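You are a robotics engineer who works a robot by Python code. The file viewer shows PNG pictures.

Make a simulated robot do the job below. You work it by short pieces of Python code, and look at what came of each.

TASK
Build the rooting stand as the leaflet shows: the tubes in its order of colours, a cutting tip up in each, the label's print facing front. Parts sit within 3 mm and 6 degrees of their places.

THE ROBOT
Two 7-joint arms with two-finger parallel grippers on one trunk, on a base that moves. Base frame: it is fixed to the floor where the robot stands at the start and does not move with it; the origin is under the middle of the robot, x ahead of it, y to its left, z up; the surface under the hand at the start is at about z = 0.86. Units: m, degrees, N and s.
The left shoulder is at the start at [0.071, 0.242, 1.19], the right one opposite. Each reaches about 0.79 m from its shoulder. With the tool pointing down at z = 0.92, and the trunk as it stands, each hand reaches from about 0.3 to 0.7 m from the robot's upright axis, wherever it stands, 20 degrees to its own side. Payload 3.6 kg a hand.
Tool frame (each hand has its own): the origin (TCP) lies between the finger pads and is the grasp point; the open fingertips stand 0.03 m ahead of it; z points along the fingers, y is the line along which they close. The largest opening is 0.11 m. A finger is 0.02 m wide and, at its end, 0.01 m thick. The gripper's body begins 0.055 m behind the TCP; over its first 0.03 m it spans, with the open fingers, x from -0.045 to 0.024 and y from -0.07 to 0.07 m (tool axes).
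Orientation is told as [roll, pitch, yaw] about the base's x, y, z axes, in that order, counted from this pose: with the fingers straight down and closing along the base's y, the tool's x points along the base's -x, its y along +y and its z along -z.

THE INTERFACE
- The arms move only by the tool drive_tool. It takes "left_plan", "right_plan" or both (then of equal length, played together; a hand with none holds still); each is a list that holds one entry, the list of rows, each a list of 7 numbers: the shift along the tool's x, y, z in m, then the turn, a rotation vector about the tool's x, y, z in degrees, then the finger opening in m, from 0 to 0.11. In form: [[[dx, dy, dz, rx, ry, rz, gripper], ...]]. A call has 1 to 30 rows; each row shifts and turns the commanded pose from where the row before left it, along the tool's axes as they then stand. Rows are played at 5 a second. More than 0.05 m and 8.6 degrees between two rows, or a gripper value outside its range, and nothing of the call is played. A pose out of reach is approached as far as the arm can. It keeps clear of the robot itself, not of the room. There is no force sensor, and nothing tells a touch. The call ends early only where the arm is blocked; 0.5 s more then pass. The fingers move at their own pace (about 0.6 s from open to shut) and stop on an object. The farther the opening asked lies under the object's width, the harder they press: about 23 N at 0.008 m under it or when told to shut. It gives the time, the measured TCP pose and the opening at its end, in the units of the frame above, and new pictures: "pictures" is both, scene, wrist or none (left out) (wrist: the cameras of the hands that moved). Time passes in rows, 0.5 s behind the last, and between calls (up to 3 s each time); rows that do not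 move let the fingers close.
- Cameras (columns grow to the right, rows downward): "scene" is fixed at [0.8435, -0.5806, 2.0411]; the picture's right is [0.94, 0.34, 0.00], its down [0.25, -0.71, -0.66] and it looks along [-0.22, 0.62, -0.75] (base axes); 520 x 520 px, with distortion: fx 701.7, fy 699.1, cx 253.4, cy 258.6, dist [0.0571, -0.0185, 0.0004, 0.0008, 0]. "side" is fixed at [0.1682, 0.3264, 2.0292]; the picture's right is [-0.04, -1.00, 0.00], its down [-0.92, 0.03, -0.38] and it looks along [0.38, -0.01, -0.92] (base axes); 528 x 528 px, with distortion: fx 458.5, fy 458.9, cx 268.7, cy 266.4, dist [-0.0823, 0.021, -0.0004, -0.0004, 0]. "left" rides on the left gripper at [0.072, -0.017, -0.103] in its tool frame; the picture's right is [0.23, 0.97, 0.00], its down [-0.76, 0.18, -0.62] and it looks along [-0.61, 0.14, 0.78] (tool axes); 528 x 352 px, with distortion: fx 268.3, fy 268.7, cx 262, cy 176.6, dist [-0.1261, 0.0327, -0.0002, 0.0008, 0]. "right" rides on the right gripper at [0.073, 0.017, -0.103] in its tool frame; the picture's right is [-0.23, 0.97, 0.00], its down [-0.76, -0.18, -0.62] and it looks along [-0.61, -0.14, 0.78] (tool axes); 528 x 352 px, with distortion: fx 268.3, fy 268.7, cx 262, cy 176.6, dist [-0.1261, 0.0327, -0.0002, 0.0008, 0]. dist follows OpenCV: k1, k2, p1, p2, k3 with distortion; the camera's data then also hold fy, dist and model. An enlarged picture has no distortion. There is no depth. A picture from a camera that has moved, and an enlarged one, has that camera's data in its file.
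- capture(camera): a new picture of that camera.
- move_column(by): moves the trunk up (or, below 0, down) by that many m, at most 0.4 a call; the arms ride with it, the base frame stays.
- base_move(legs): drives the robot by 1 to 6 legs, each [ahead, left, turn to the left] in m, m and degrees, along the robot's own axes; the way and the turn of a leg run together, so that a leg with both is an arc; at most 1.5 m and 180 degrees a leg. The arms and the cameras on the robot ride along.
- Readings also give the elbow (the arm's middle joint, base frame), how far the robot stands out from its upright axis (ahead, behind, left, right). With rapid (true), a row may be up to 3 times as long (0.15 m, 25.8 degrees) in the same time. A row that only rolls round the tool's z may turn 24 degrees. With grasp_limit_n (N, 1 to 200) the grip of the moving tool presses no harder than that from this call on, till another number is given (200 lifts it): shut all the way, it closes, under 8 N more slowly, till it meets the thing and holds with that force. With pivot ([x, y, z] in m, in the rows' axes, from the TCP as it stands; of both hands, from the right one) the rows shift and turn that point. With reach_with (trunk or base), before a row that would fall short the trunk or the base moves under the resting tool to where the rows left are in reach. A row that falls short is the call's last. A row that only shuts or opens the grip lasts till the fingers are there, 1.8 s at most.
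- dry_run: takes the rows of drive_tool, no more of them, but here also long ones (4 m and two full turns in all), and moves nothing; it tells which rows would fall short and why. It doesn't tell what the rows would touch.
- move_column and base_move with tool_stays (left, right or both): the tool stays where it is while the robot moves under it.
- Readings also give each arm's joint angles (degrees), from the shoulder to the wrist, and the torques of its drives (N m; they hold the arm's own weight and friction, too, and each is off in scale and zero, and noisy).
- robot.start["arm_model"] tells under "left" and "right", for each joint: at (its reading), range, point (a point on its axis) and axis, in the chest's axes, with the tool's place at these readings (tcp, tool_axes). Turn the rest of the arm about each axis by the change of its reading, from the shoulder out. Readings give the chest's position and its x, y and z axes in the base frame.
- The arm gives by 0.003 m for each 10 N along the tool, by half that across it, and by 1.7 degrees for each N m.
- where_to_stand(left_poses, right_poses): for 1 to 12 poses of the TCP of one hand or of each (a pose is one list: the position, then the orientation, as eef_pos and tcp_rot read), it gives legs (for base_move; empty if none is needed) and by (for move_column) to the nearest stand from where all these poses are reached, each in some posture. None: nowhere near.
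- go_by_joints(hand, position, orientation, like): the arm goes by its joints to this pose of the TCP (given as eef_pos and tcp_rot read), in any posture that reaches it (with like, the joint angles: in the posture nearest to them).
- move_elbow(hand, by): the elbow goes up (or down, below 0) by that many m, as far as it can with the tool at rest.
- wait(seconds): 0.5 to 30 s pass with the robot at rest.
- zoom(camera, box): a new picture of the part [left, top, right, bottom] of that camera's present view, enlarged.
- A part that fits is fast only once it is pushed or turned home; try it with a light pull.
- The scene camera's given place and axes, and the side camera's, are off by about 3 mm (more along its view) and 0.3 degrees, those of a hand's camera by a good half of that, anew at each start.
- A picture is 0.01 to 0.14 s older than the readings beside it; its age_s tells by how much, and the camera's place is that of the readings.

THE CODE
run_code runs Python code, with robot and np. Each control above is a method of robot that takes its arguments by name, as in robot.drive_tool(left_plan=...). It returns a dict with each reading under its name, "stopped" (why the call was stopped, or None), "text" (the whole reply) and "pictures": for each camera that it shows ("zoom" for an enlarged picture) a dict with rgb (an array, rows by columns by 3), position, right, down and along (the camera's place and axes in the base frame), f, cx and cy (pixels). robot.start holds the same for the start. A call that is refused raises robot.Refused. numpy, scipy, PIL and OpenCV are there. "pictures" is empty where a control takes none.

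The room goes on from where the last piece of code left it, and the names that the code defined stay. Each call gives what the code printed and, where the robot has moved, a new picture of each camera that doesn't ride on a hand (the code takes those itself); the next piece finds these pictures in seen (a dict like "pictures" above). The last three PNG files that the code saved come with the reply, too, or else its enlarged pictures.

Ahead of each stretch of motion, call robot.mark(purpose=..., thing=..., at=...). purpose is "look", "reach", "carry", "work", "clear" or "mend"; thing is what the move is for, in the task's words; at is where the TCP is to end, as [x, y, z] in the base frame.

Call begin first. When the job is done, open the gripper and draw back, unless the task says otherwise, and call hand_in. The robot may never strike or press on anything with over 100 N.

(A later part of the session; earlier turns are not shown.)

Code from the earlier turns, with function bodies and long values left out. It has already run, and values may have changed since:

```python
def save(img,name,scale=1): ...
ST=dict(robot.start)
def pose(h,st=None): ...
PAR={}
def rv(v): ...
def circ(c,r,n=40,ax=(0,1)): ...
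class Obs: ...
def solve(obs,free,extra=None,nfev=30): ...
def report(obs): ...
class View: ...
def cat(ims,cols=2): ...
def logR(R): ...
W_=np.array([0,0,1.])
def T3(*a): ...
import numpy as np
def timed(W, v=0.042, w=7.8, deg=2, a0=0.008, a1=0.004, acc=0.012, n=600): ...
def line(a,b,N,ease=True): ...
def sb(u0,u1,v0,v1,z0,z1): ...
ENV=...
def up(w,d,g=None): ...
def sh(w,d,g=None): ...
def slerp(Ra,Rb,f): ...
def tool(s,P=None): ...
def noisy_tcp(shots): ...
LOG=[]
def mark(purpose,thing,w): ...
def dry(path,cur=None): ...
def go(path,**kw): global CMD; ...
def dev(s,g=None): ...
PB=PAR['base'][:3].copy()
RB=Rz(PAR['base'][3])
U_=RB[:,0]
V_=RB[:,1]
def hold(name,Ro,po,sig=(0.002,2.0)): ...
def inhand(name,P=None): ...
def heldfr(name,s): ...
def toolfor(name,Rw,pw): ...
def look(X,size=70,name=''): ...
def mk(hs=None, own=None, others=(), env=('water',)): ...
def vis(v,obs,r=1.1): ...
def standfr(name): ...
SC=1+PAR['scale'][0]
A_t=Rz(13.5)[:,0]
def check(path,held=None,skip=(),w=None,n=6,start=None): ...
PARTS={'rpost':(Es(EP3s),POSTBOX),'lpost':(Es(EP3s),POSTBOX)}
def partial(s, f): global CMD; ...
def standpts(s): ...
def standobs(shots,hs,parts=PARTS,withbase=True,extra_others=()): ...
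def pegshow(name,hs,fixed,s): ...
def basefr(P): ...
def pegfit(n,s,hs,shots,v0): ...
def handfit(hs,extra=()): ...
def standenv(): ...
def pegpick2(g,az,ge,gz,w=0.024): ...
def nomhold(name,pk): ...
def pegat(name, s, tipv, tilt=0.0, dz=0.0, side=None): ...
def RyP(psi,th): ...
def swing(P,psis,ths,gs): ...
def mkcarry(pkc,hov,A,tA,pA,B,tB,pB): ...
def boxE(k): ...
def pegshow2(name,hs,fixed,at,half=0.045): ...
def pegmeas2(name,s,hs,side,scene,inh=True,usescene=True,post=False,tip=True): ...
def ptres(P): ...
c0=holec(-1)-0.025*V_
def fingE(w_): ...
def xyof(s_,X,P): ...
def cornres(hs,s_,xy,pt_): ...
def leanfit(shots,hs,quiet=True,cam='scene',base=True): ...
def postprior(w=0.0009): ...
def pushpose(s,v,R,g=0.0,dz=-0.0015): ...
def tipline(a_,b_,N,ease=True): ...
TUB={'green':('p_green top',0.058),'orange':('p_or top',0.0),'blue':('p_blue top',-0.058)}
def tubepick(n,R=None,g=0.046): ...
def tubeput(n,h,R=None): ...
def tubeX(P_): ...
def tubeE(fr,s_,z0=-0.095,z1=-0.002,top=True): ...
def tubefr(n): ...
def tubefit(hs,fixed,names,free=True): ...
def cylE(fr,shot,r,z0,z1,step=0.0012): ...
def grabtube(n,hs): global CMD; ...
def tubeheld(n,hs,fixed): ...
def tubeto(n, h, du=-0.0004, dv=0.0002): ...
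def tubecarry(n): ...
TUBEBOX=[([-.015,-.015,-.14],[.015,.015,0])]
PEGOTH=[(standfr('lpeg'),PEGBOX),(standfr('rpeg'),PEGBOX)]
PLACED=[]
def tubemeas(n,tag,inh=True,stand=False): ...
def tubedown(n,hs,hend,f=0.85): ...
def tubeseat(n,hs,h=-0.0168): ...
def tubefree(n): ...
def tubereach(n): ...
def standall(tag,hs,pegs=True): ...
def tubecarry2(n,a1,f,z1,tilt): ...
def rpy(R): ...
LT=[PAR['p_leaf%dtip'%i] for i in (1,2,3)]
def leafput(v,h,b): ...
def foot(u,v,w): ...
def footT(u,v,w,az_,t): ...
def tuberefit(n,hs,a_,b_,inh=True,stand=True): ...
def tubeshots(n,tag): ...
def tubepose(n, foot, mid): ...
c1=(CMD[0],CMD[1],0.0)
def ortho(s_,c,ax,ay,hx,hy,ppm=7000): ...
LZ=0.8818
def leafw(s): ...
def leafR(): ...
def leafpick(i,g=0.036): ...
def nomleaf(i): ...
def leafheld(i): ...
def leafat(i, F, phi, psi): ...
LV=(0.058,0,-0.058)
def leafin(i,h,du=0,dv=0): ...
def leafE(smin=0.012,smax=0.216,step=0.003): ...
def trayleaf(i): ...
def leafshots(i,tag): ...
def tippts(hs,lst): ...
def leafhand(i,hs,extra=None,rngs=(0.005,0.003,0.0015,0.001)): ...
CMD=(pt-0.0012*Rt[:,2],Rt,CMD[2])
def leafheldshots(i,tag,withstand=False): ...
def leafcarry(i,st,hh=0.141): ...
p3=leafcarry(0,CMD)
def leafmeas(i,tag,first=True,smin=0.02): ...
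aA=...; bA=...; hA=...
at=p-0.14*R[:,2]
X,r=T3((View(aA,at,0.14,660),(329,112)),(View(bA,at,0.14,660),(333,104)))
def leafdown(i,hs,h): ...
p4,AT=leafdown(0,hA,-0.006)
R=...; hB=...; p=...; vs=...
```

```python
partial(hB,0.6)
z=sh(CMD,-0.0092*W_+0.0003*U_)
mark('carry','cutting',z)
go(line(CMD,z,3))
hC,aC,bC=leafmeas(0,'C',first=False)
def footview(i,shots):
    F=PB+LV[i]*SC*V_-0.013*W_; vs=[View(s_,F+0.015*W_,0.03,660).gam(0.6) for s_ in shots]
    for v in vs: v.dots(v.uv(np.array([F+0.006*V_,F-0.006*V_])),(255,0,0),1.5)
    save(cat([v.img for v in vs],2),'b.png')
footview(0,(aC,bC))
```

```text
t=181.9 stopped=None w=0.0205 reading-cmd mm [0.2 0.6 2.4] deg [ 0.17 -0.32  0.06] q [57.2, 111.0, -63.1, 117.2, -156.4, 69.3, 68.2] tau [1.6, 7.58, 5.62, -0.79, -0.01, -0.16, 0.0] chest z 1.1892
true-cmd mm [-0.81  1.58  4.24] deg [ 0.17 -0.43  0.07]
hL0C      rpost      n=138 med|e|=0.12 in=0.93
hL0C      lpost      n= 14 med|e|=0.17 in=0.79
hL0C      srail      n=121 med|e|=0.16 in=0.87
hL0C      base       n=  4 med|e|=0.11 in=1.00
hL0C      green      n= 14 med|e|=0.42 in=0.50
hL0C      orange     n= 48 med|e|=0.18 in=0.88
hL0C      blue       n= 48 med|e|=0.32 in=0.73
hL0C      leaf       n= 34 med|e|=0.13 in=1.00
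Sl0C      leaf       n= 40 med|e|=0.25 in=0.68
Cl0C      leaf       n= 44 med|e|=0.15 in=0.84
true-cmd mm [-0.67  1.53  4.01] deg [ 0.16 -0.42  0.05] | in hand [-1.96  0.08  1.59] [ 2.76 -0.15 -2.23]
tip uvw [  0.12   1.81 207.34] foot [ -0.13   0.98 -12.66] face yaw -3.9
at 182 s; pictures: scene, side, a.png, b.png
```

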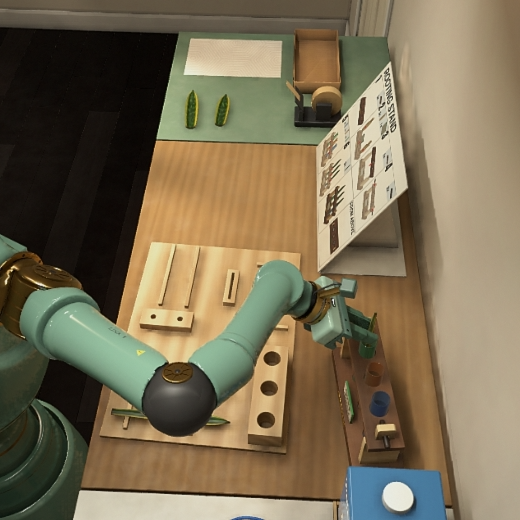

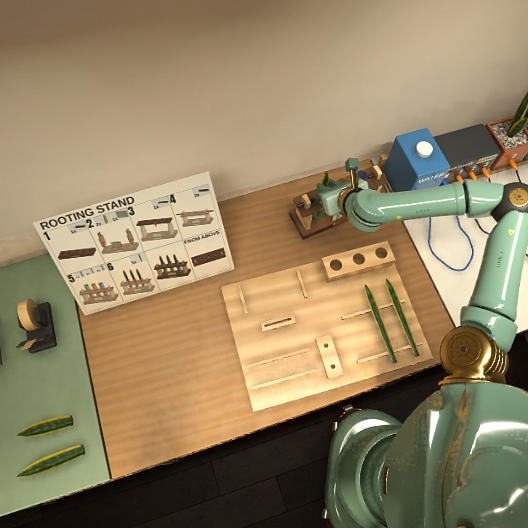

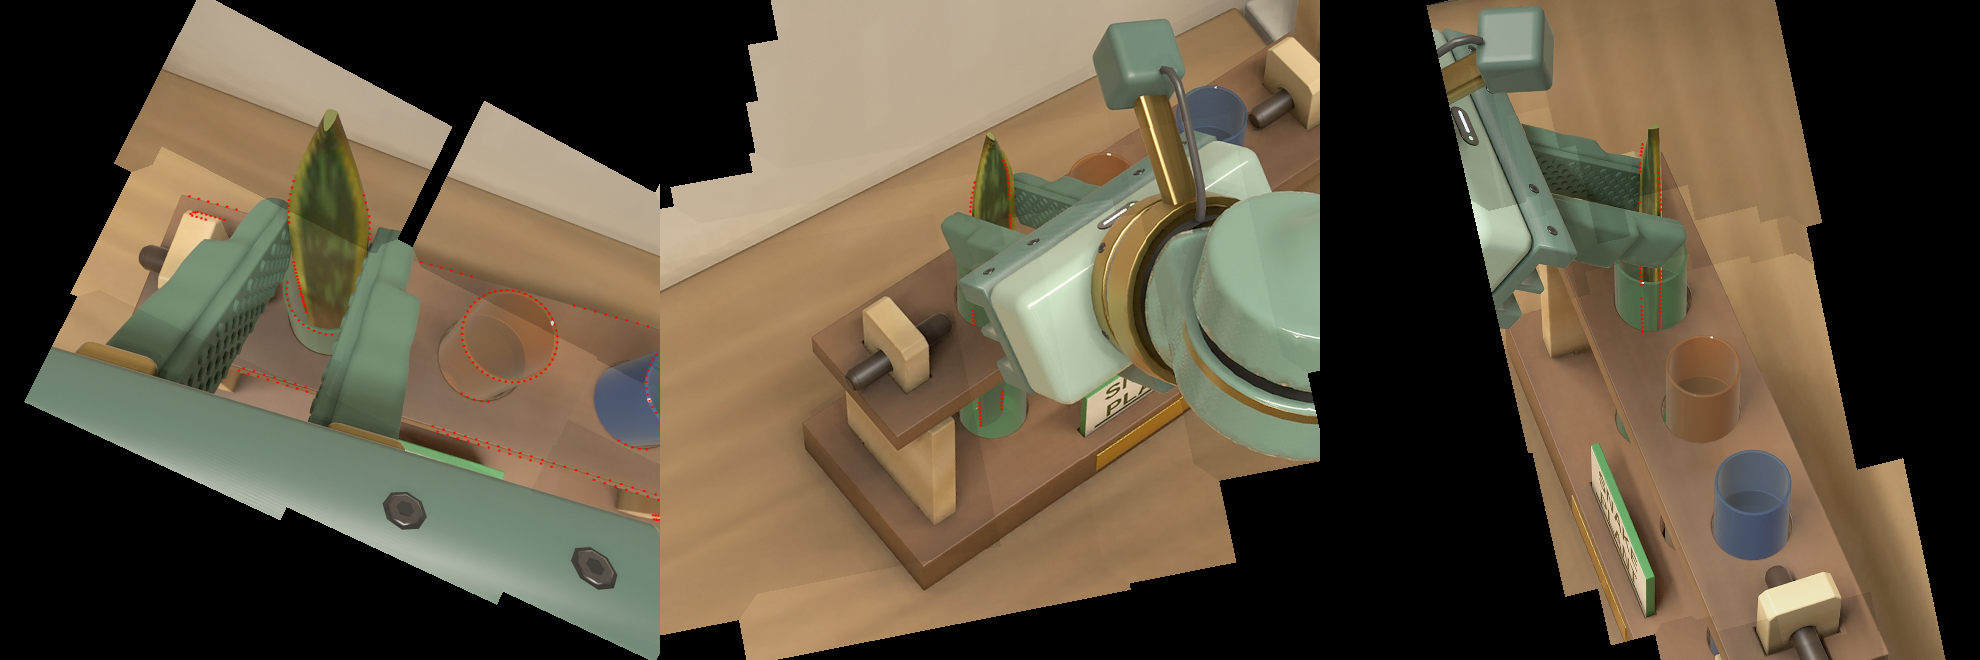

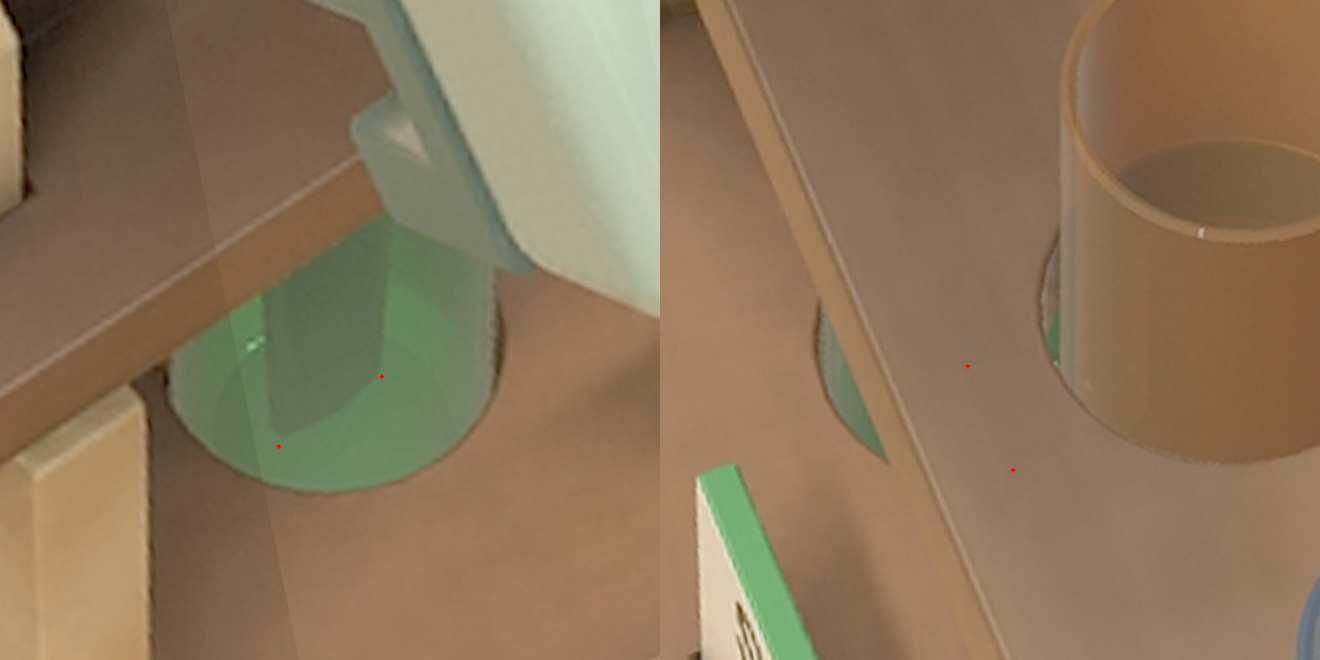

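```python
def leafnext(i):
    o=(CMD[0]+0.0015*W_,CMD[1],0.036); mark('clear','cutting',o); go([o])
    ENV['sleaf%d'%(i-1)]=sb(-0.018,0.018,LV[i-1]-0.012,LV[i-1]+0.012,0.124,0.213)
    pk=leafpick(i); pre=sh(pk,0.032*W_+0.010*A_t); b=sh(o,-0.028*o[1][:,2])
    W=[o,b,sh(o,-0.06*o[1][:,2]-0.01*U_),(0.5*o[0]+0.5*pk[0]+0.075*W_,slerp(o[1],pk[1],0.45),0.036),sh(pk,0.085*W_+0.025*A_t),pre]
    p1=timed(W); check(p1[3:],start=p1[2]); return p1,pre
p1,pre=leafnext(1); print(dry(p1))
a2,b2=look([PB+LV[0]*V_+w*W_ for w in (0.0,0.12,0.2)],size=60,name='rel0')
save(cat([View(s_,PB+LV[0]*V_+0.11*W_,0.12,800).gam().img for s_ in (a2,b2)]),'a.png')
```

```text
t=182.5 stopped=None w=0.0358 reading-cmd mm [-0.8  1.5 -0.3] deg [ 0.01 -0.28 -0.59] q [57.0, 110.6, -62.9, 117.3, -157.0, 70.1, 68.5] tau [3.91, 10.08, 7.21, -0.74, -0.7, -0.46, -0.09] chest z 1.1891
rows 16 | clear: finger/sleaf0 21@0, finger/leaf2 22@15, finger/leaf3 32@15, finger/tray 36@15, finger/lstickB 37@15, finger/table 42@15
   joints: min margin 16 (J4, row 0), max err 0.0000, end [ 55 107 -78 110 -79  92  27] m=33
every row is in reach
at 183 s; pictures: scene, side, a.png
```

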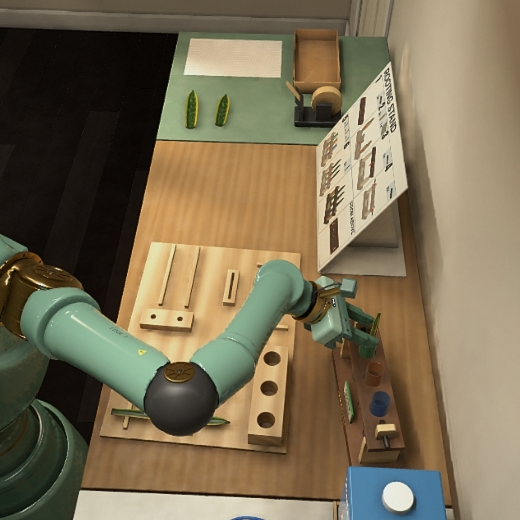

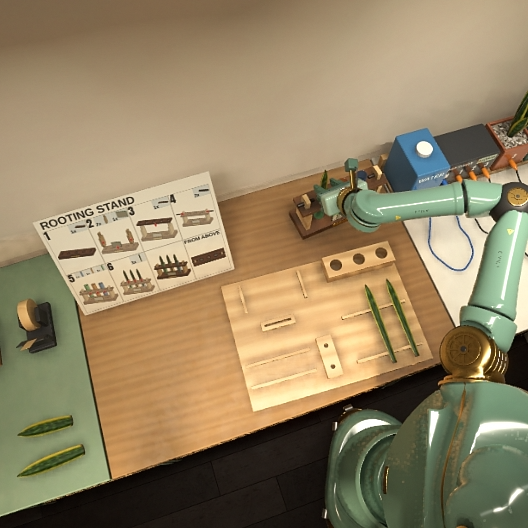

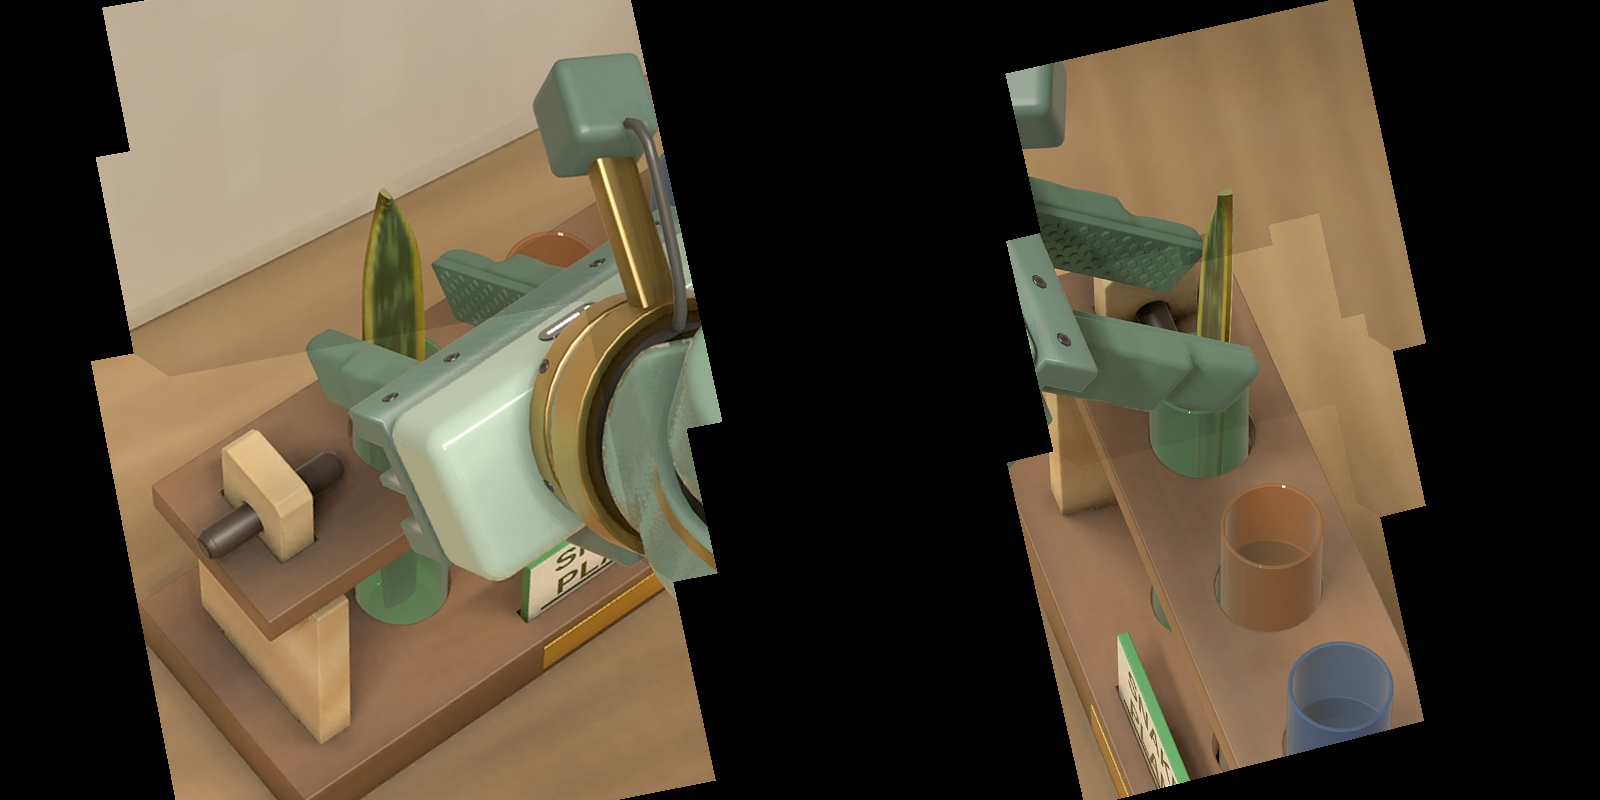

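```python
import inspect
check(p1[3:],start=p1[2])
mark('reach','cutting',pre); ok=go(p1)
if ok:
    i=1
    hP,a2,b2=leafshots(i,'P'); ob=leafhand(i,hP,rngs=(0.003,0.002,0.001))
    save(cat([vis(View(hP,LT[i]-0.06*A_t,0.16,660).gam(),ob,0.6).img, View(a2,PB+0.12*W_,0.3,660).gam().img],2),'a.png')
```

```text
rows 16 | clear: finger/sleaf0 21@0, finger/leaf2 22@15, finger/leaf3 32@15, finger/tray 36@15, finger/lstickB 37@15, finger/table 42@15
   joints: min margin 16 (J4, row 0), max err 0.0000, end [ 55 107 -78 110 -79  92  27] m=33
t=186.9 stopped=None w=0.0358 reading-cmd mm [-0.2  4.1 -0.9] deg [ 0.19 -0.47 -0.06] q [55.2, 106.3, -78.0, 110.3, -79.2, 91.2, 28.2] tau [3.1, 9.6, 5.66, 0.11, 0.25, 0.24, 0.08] chest z 1.1902
hL1P      leaf1      n=109 med|e|=0.12 in=0.93
hL1P      leaf2      n=110 med|e|=0.12 in=0.83
true-cmd mm [ 0.18  3.13 -1.12] deg [ 0.17 -0.41 -0.18]
at 187 s; pictures: scene, side, a.png
```

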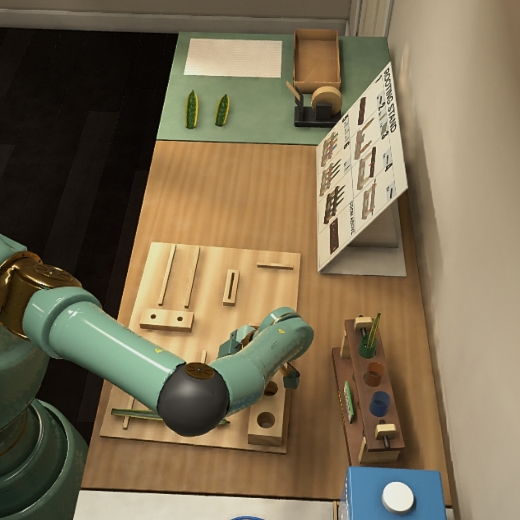

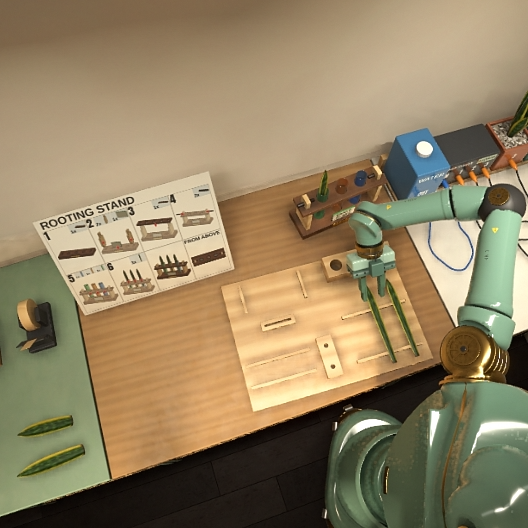

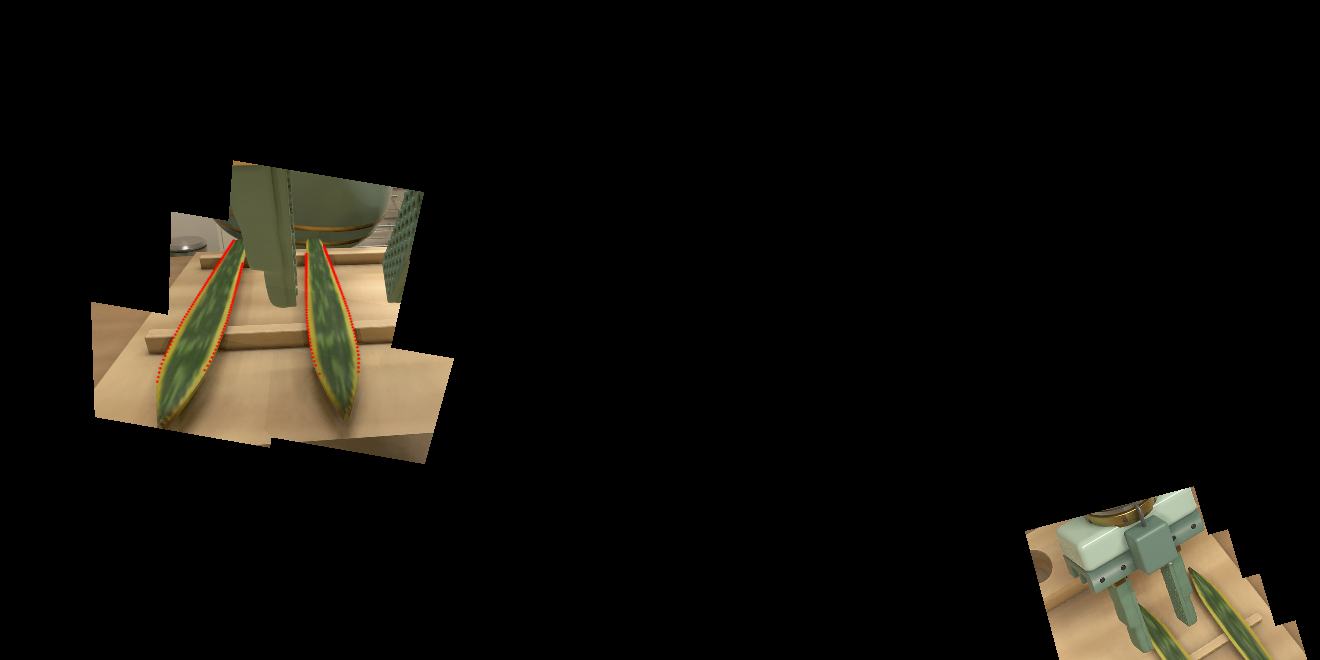

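```python
p,R=pose('right'); print((p-CMD[0])*1e3, np.degrees(logR(R@CMD[1].T)))
for c,s in LOG[-8:]:
    print(s['time_s'], (np.array(s['right_eef_pos'])-c[0])*1e3 if 'right_eef_pos' in s else list(s.keys()))
```

```text
[-0.2252  4.0748 -0.9058] [ 0.1926 -0.468  -0.0626]
171.2 [0.3281 0.868  0.1942]
172.5 [-0.8641 -0.2359 -1.0045]
173.6 [-1.9641  0.9641 -0.8045]
177.9 [ 0.0495  0.1629 -2.0259]
180.8 [-1.3889 -0.4298  0.0163]
181.9 [0.238  0.629  2.4384]
182.5 [-0.762   1.529  -0.2616]
186.9 [-0.2252  4.0748 -0.9058]
at 187 s; pictures: none, as the robot has not moved
```

```python
i=1
hP2,a2,b2=leafshots(i,'P2'); ob=leafhand(i,hP2,rngs=(0.005,0.003,0.002,0.001))
print(hP2.full['position']-hP.full['position'])
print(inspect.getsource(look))
print(type(a2), a2.cam, b2.cam)
```

```text
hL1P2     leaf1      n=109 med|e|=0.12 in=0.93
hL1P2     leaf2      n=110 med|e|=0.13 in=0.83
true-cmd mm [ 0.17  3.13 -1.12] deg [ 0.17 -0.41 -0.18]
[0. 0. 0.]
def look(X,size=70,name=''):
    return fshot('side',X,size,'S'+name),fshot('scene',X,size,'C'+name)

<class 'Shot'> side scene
at 187 s; pictures: 2315_zoom.png, 2316_zoom.png, 2317_zoom.png
```

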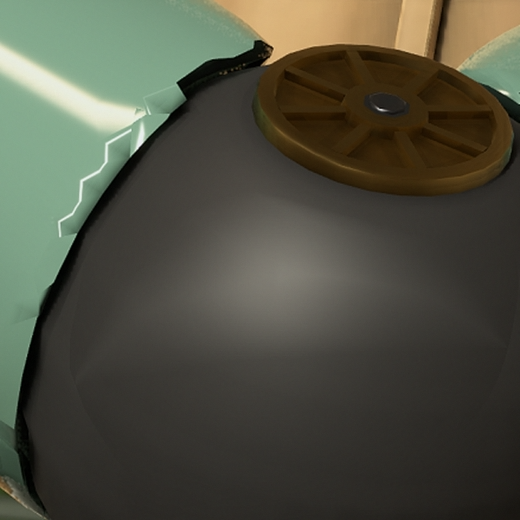

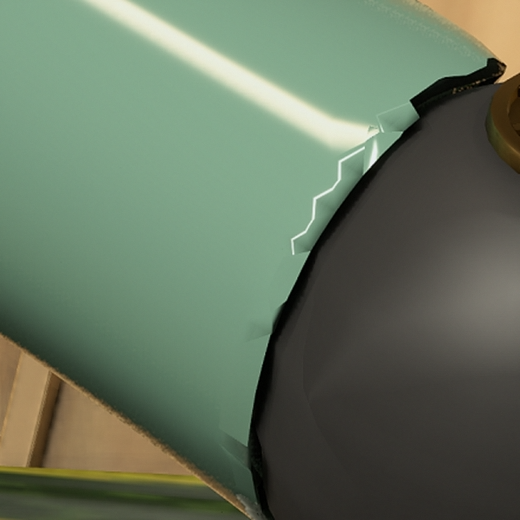

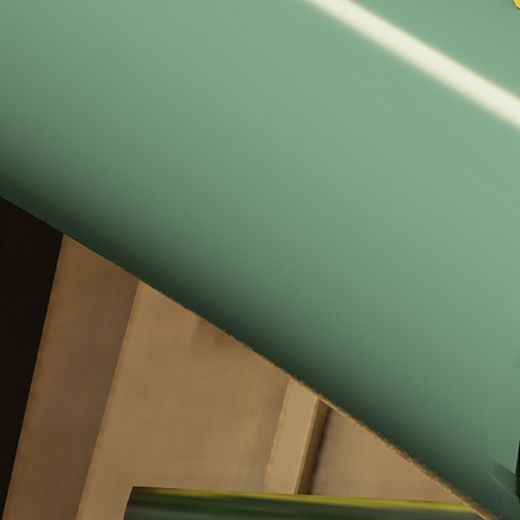

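```python
i=1
partial(hP2,0.8)
pk=leafpick(i,0.033); pth=line(CMD,pk,5); check(pth)
mark('reach','cutting',pk); ok=go(pth)
hQ,a2,b2=leafshots(i,'Q'); ob=leafhand(i,hQ,rngs=(0.003,0.002,0.001))
sa,sb_=look([PB+LV[0]*V_+h*W_ for h in (0,0.05,0.1,0.15,0.2)],size=70,name='c0')
save(cat([vis(View(hQ,LT[i]-0.05*A_t,0.10,520).gam(),ob,0.6).img, View(sa,PB+LV[0]*V_+0.11*W_,0.12,520).gam().img, View(sb_,PB+LV[0]*V_+0.11*W_,0.12,520).gam().img],3),'a.png')
```

```text
rows 5 | clear: finger/leaf2 4@2, finger/tray 4@4, finger/lstickB 6@4, finger/table 10@4, cam/tubeblock 14@4, finger/leaf3 22@4
   joints: min margin 34 (J4, row 1), max err 0.0000, end [ 52 104 -81 110 -78  85  29] m=33
t=188.7 stopped=None w=0.0330 reading-cmd mm [-0.9  2.5  2.1] deg [-0.02  0.1  -0.1 ] q [53.5, 104.0, -81.6, 110.3, -77.8, 84.9, 29.5] tau [3.2, 9.84, 5.4, -0.06, 0.28, 0.19, 0.02] chest z 1.1902
hL1Q      leaf1      n= 55 med|e|=0.10 in=0.95
hL1Q      leaf2      n= 88 med|e|=0.08 in=0.94
true-cmd mm [-1.75  0.54  1.03] deg [-0.07  0.05 -0.19]
at 189 s; pictures: scene, side, a.png
```

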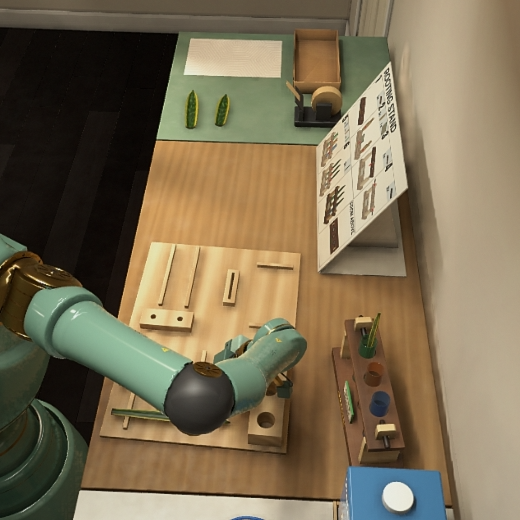

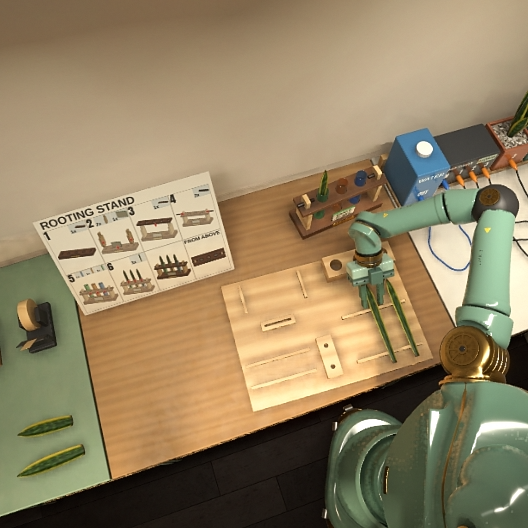

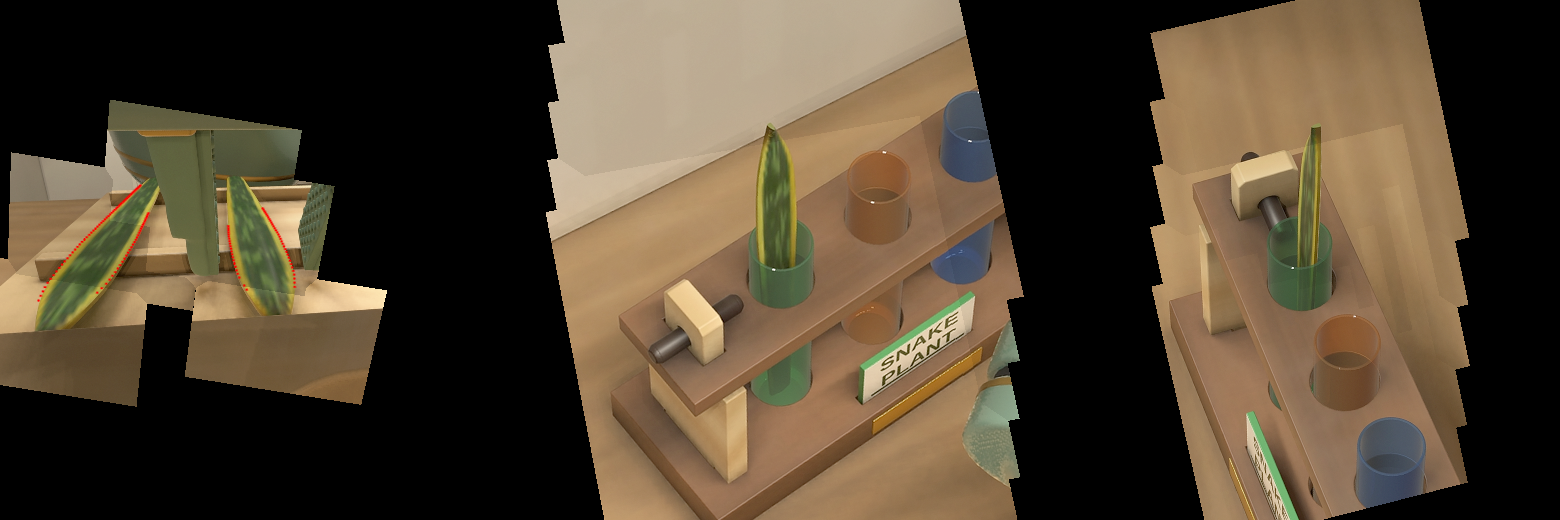

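```python
i=1
Rt,pt=tool(hQ); CMD=(pt-0.0012*Rt[:,2],Rt,CMD[2])
pk=leafpick(i,0.033)
print('pk-true in tool',(Rt.T@(pk[0]-CMD[0])*1e3).round(2),'world',((pk[0]-CMD[0])*1e3).round(2))
d=Rt.T@(pk[0]-CMD[0])
pkc=(CMD[0]+Rt[:,1]*d[1]+W_*np.clip((pk[0]-CMD[0])[2],-0.001,0.001),Rt,0.0)
T=np.array([LT[i][0],LT[i][1],LZ]); po=Rt.T@(T-pkc[0]); print('tip in tool',(po*1e3).round(1)); po[1]=0
hold('hl%d'%i,Rt.T@leafR(),po,sig=(0.002,3))
check([pkc],w=0.022)
print(inhand('hl0'))
```

```text
pk-true in tool [1.87 0.93 1.  ] world [ 1.01 -0.71 -1.96]
tip in tool [44.7 -0.2 -9.1]
rows 1 | clear: finger/leaf2 -1@0, finger/tray 5@0, finger/lstickB 6@0, finger/table 11@0, cam/tubeblock 15@0, finger/leaf3 27@0
   joints: min margin 34 (J4, row 0), max err 0.0000, end [ 53 104 -81 110 -78  85  29] m=33
(array([[-0.6258,  0.0419,  0.7788],
       [ 0.0631,  0.998 , -0.003 ],
       [-0.7774,  0.0473, -0.6272]]), array([ 0.0421, -0.0003, -0.0065]))
at 189 s; pictures: none, as the robot has not moved
```

```python
mark('reach','cutting',pkc); go([pkc],grasp_limit_n=10)
hR,a2,b2=leafshots(i,'R')
save(cat([View(hR,LT[i]-0.05*A_t,0.10,660).gam().img, View(a2,LT[i]-0.10*A_t,0.14,660).gam().img],2),'a.png')
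lift=up(CMD,0.022) if False else (CMD[0]+0.022*W_,CMD[1],0.0)
ENV.pop('leaf%d'%(i+1),None)
p3=[(CMD[0]+0.008*W_,CMD[1],0.0),lift]+leafcarry(i,lift)
check(p3[1:],held=leafheld(i),w=0.022,start=p3[0]); print(len(p3), dry(p3))
print(np.array([x[0] for x in p3]).round(3))
```

```text
t=189.6 stopped=None w=0.0209 reading-cmd mm [ 0.8  1.9 -2.2] deg [ 0.43  0.14 -0.13] q [53.4, 104.0, -82.1, 110.0, -77.3, 84.3, 28.8] tau [2.55, 10.62, 5.5, 0.41, 0.2, 0.32, 0.07] chest z 1.1902
rows 20 | clear: held/lstickA 16@0, held/lstickB 16@0, held/sorange 16@19, finger/lstickB 18@0, finger/tray 20@0, held/tray 26@0
   joints: min margin 25 (J4, row 6), max err 0.0000, end [  68  120  -48  111 -135   80   36] m=26
21 every row is in reach
[[0.548 0.038 0.911]
 [0.548 0.038 0.925]
 [0.551 0.039 0.933]
 [0.557 0.041 0.946]
 [0.564 0.044 0.964]
 [0.575 0.048 0.986]
 [0.589 0.052 1.013]
 [0.605 0.057 1.041]
 [0.622 0.062 1.066]
 [0.639 0.067 1.091]
 [0.658 0.071 1.115]
 [0.677 0.075 1.138]
 [0.697 0.079 1.16 ]
 [0.717 0.083 1.181]
 [0.737 0.086 1.199]
 [0.755 0.088 1.213]
 [0.772 0.09  1.221]
 [0.786 0.092 1.222]
 [0.798 0.093 1.217]
 [0.805 0.094 1.209]
 [0.808 0.095 1.204]]
at 190 s; pictures: scene, side, a.png
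```

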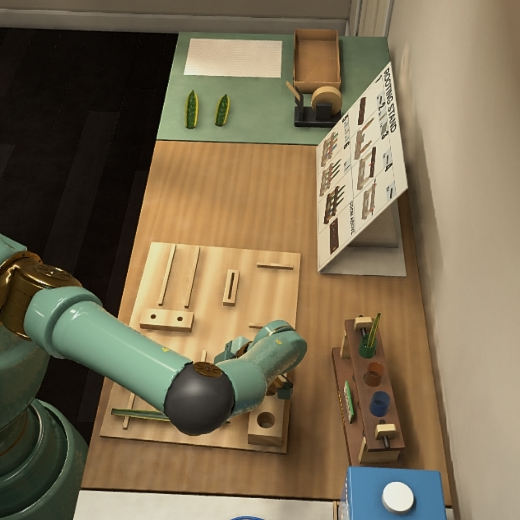

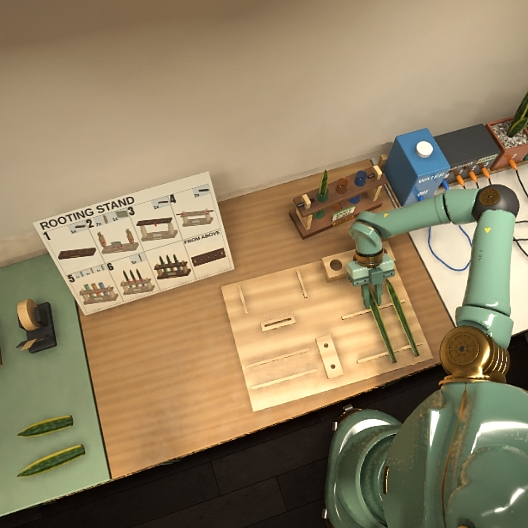

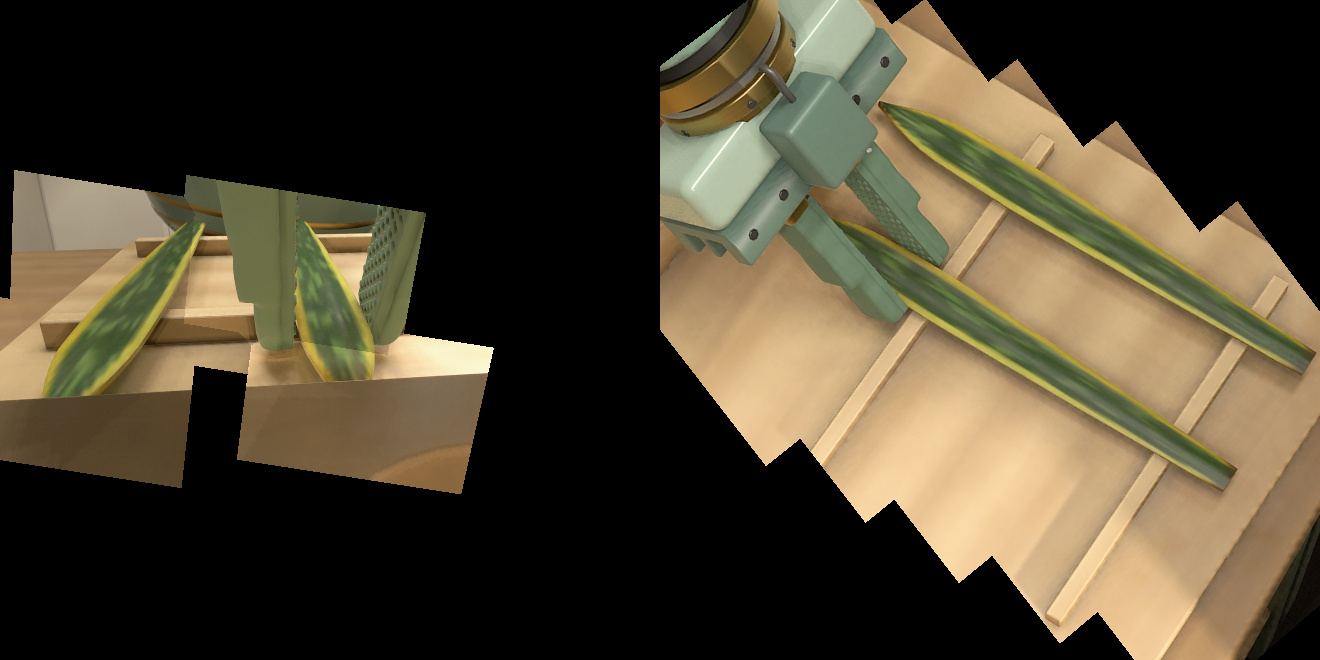

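```python
i=1
mark('carry','cutting',p3[-1]); ok=go(p3)
hA,aA,bA=leafmeas(i,'A')
```

```text
t=194.3 stopped=None w=0.0207 reading-cmd mm [ 0.7 -1.3 -2.6] deg [0.28 0.48 0.23] q [63.7, 122.9, -47.3, 110.8, -131.1, 75.3, 38.2] tau [0.61, 8.24, 7.2, -2.12, -0.65, -0.59, 0.01] chest z 1.1866
true-cmd mm [ 1.02 -2.22 -2.11] deg [0.24 0.46 0.14]
hL1A      rpost      n= 90 med|e|=0.18 in=0.78
hL1A      srail      n= 44 med|e|=0.16 in=0.84
hL1A      green      n= 16 med|e|=0.45 in=0.44
hL1A      orange     n= 10 med|e|=0.66 in=0.30
hL1A      blue       n= 25 med|e|=0.10 in=1.00
hL1A      leaf       n= 33 med|e|=0.14 in=0.97
Sl1A      leaf       n= 88 med|e|=0.11 in=0.85
Cl1A      leaf       n= 99 med|e|=0.25 in=0.73
true-cmd mm [ 1.24 -2.28 -2.12] deg [0.25 0.51 0.13] | in hand [-1.99 -0.01 -0.8 ] [ 1.33  0.41 -0.71]
tip uvw [ -1.76  -2.95 357.75] foot [ -1.6   -0.15 137.77] face yaw -1.6
at 194 s; pictures: scene, side, a.png
```

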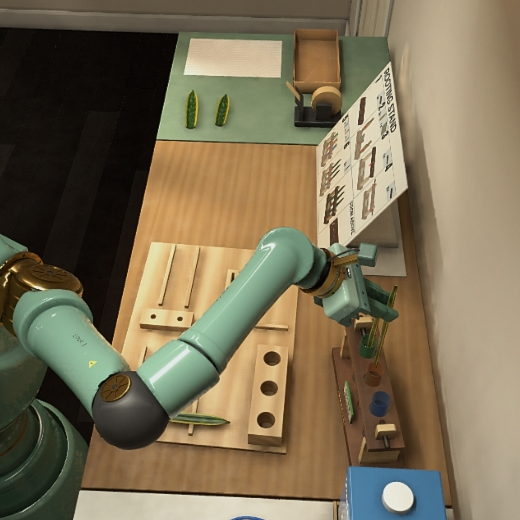

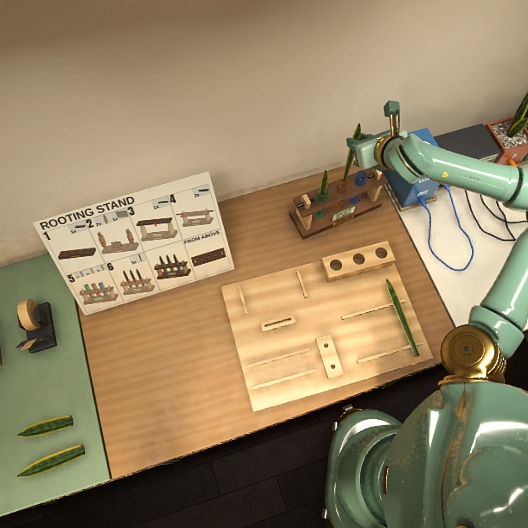

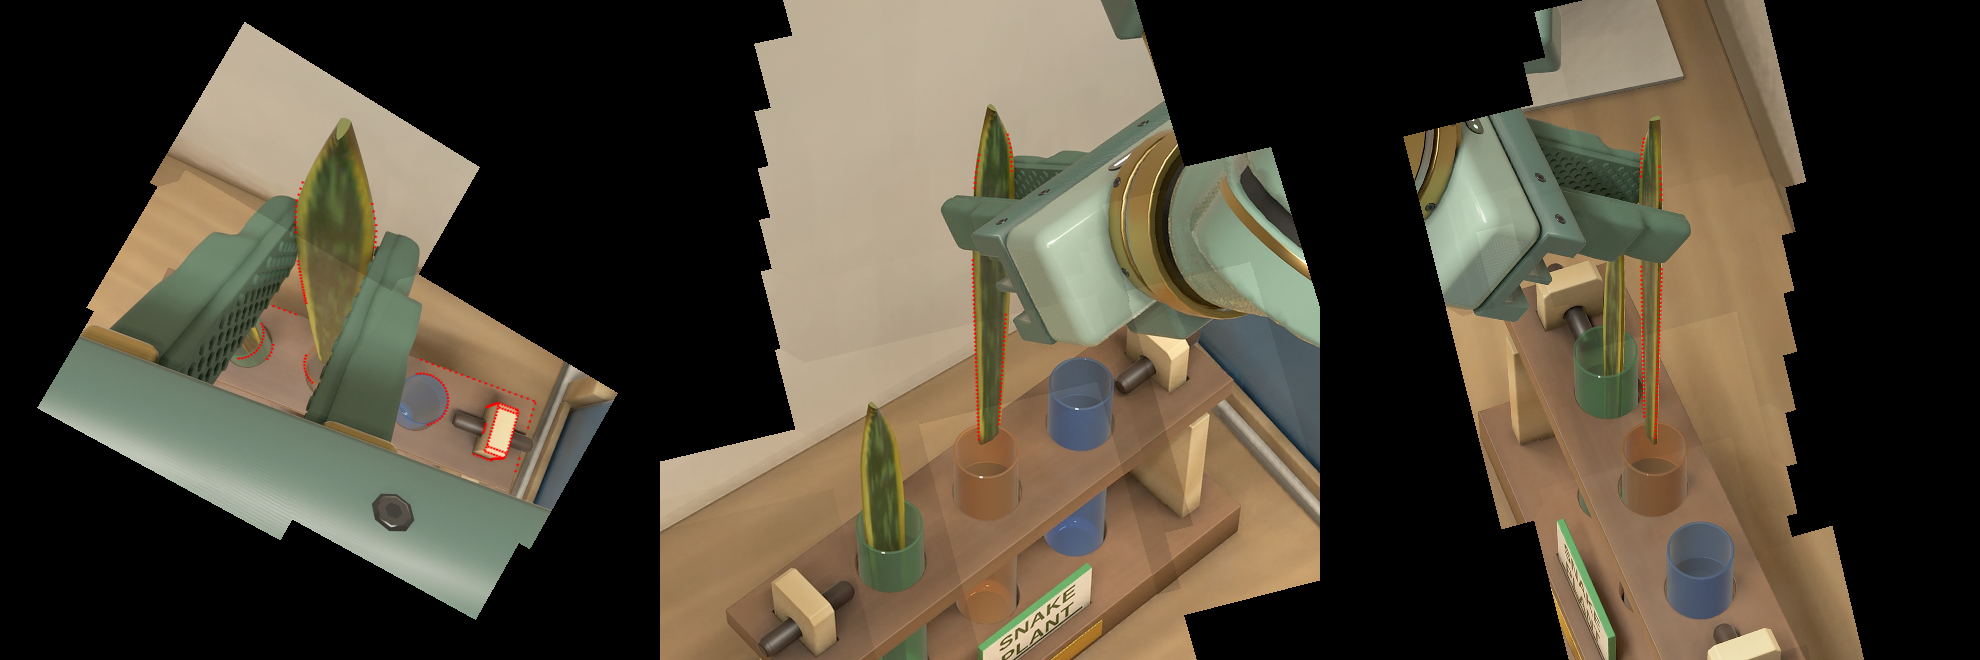

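```python
i=1
CMD_save=CMD
p4,AT=leafdown(i,hA,-0.0095)
check(p4,held=None,w=0.022,n=8); print(dry(p4))
print(np.array([(x[0]-PB)@RB for x in p4]).round(4))
o=(p4[-1][0],p4[-1][1],0.036); check([o],start=o,n=6)
```

```text
rows 13 | clear: finger/sorange 19@12, finger/sleaf0 20@8, finger/sgreen 29@12, finger/sblue 29@12, body/sleaf0 30@12, finger/srail 52@12
   joints: min margin 14 (J5, row 12), max err 0.0000, end [  62  119  -71  116 -150   58   67] m=13
every row is in reach
[[-0.0184  0.0003  0.3147]
 [-0.0184  0.0003  0.3027]
 [-0.0184  0.0003  0.2917]
 [-0.0184  0.0003  0.278 ]
 [-0.0184  0.0003  0.2614]
 [-0.0184  0.0003  0.2426]
 [-0.0184  0.0003  0.2254]
 [-0.0184  0.0003  0.2106]
 [-0.0184  0.0003  0.198 ]
 [-0.0184  0.0003  0.1878]
 [-0.0184  0.0003  0.1799]
 [-0.0184  0.0003  0.1744]
 [-0.0184  0.0003  0.1712]]
rows 1 | clear: finger/sleaf0 13@0, finger/sorange 19@0, finger/sgreen 24@0, finger/sblue 24@0, body/sleaf0 30@0, finger/srail 52@0
   joints: min margin 13 (J5, row 0), max err 0.0000, end [  68  118  -75  116 -151   61   63] m=12
at 194 s; pictures: scene, side
```

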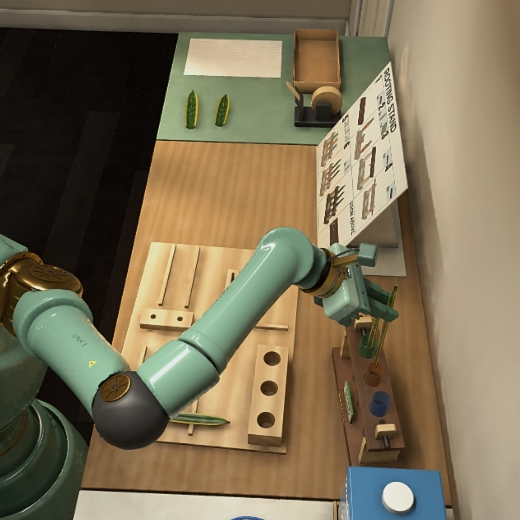

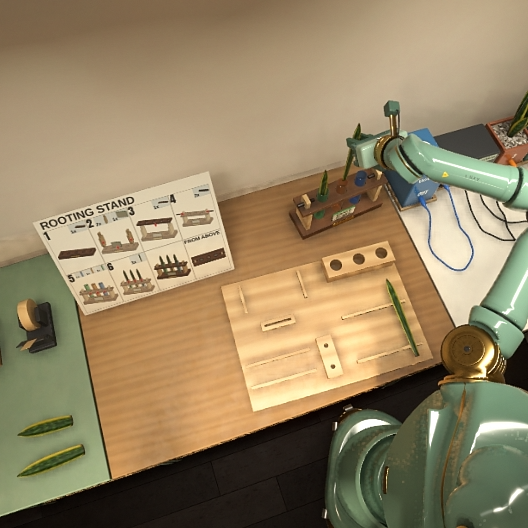

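```python
i=1
mark('carry','cutting',p4[-1]); ok=go(p4)
hB,aB,bB=leafmeas(i,'B',first=False)
```

```text
t=197.3 stopped=None w=0.0207 reading-cmd mm [ 1.6  3.8 -2.3] deg [-0.03 -0.31 -0.05] q [68.8, 117.5, -75.3, 115.9, -152.3, 61.3, 63.5] tau [1.39, 7.68, 7.04, -0.38, -0.75, -0.38, -0.01] chest z 1.1889
true-cmd mm [ 1.12  1.99 -0.59] deg [-0.14 -0.42  0.02]
hL1B      rpost      n=103 med|e|=0.10 in=0.93
hL1B      lpost      n=100 med|e|=0.14 in=0.87
hL1B      srail      n= 96 med|e|=0.23 in=0.85
hL1B      green      n= 23 med|e|=0.17 in=0.91
hL1B      orange     n= 14 med|e|=0.13 in=0.93
hL1B      blue       n= 48 med|e|=0.32 in=0.75
hL1B      leaf       n= 32 med|e|=0.08 in=1.00
Sl1B      leaf       n= 42 med|e|=0.22 in=0.69
Cl1B      leaf       n= 50 med|e|=0.26 in=0.72
true-cmd mm [ 1.09  2.04 -0.59] deg [-0.16 -0.43  0.01] | in hand [-2.92 -0.12  0.7 ] [ 2.32 -0.02 -1.56]
tip uvw [  3.32   2.22 208.31] foot [  2.98   0.82 -11.68] face yaw -2.9
at 197 s; pictures: scene, side, a.png
```

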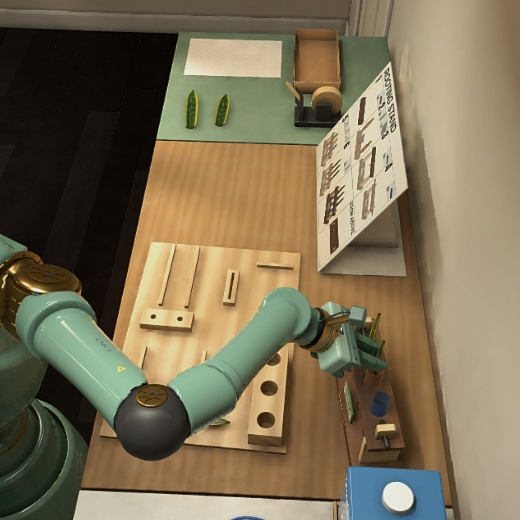

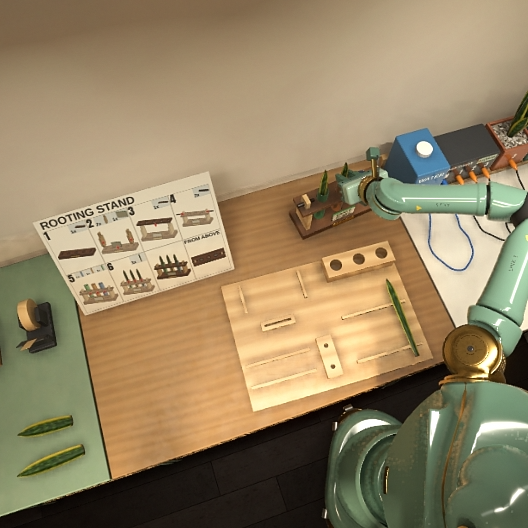

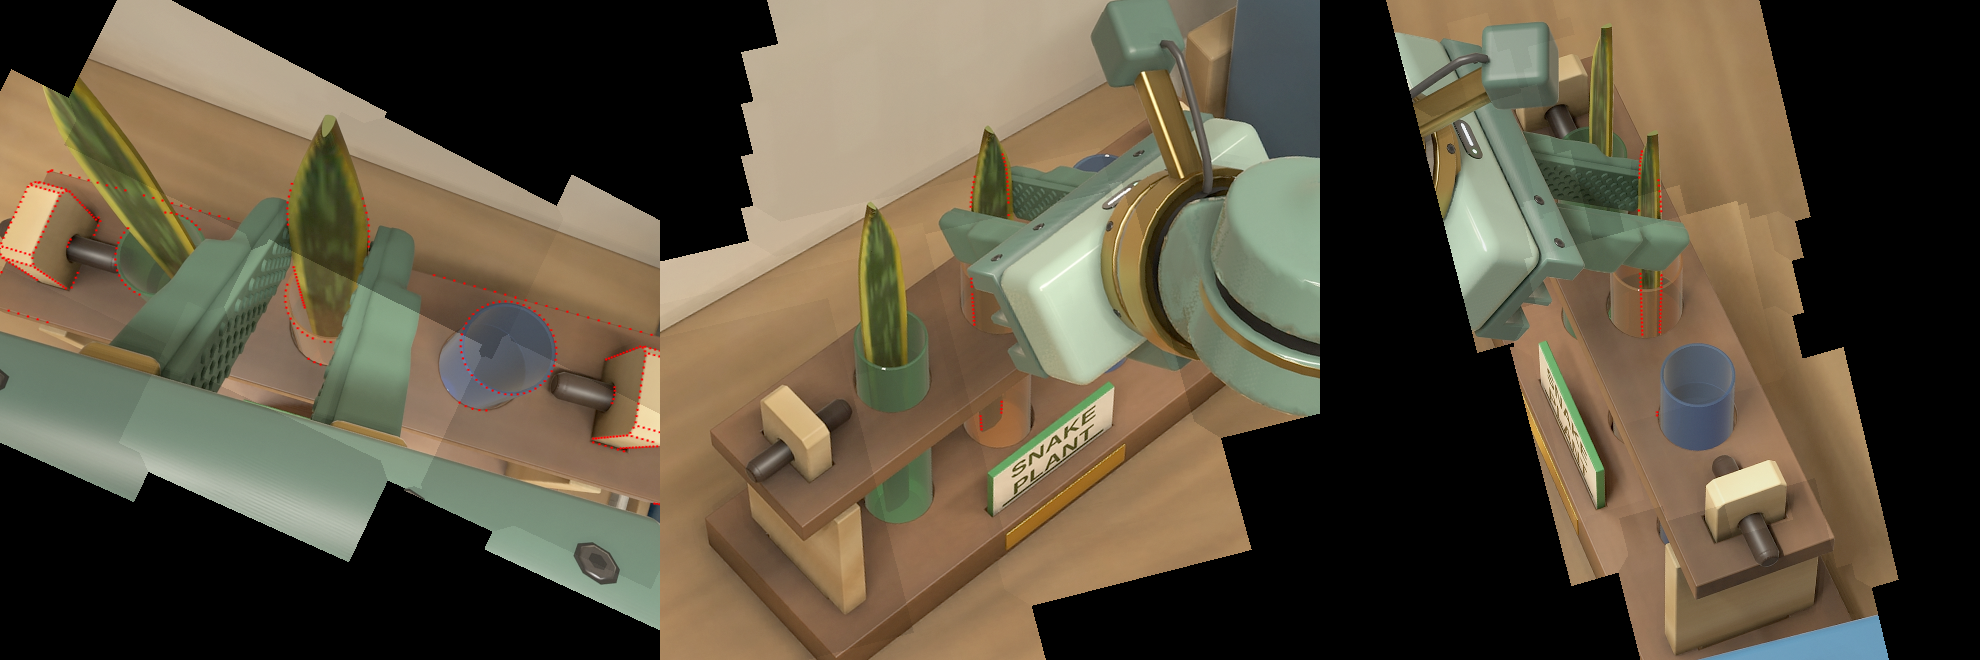

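```python
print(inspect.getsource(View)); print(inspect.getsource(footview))
c0=PB+LV[0]*SC*V_+0.208*W_+0.004*U_; c1=PB+LV[1]*SC*V_+0.208*W_+0.003*U_
sa,sb_=look([c0,c1],size=50,name='tips')
vs=[View(s_,c,0.02,400) for s_ in (sa,sb_) for c in (c0,c1)]
save(cat([v.gam().img for v in vs],4),'a.png')
```

```text
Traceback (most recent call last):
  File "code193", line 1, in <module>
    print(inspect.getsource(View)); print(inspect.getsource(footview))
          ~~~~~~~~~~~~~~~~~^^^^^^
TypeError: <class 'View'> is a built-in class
at 197 s; pictures: none, as the robot has not moved
```

```python
print([m for m in dir(View) if not m.startswith('__')]); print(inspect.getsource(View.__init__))
c0=PB+LV[0]*SC*V_+0.208*W_+0.004*U_; c1=PB+LV[1]*SC*V_+0.208*W_+0.003*U_
sa,sb_=look([c0,c1],size=50,name='tips')
vs=[View(s_,c,0.02,400) for s_ in (sa,sb_) for c in (c0,c1)]
save(cat([v.gam().img for v in vs],4),'a.png')
```

```text
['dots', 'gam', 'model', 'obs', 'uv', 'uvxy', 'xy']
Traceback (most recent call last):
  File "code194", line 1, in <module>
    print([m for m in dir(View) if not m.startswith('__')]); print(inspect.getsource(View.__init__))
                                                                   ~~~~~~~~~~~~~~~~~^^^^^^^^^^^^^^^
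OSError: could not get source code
at 197 s; pictures: none, as the robot has not moved
```

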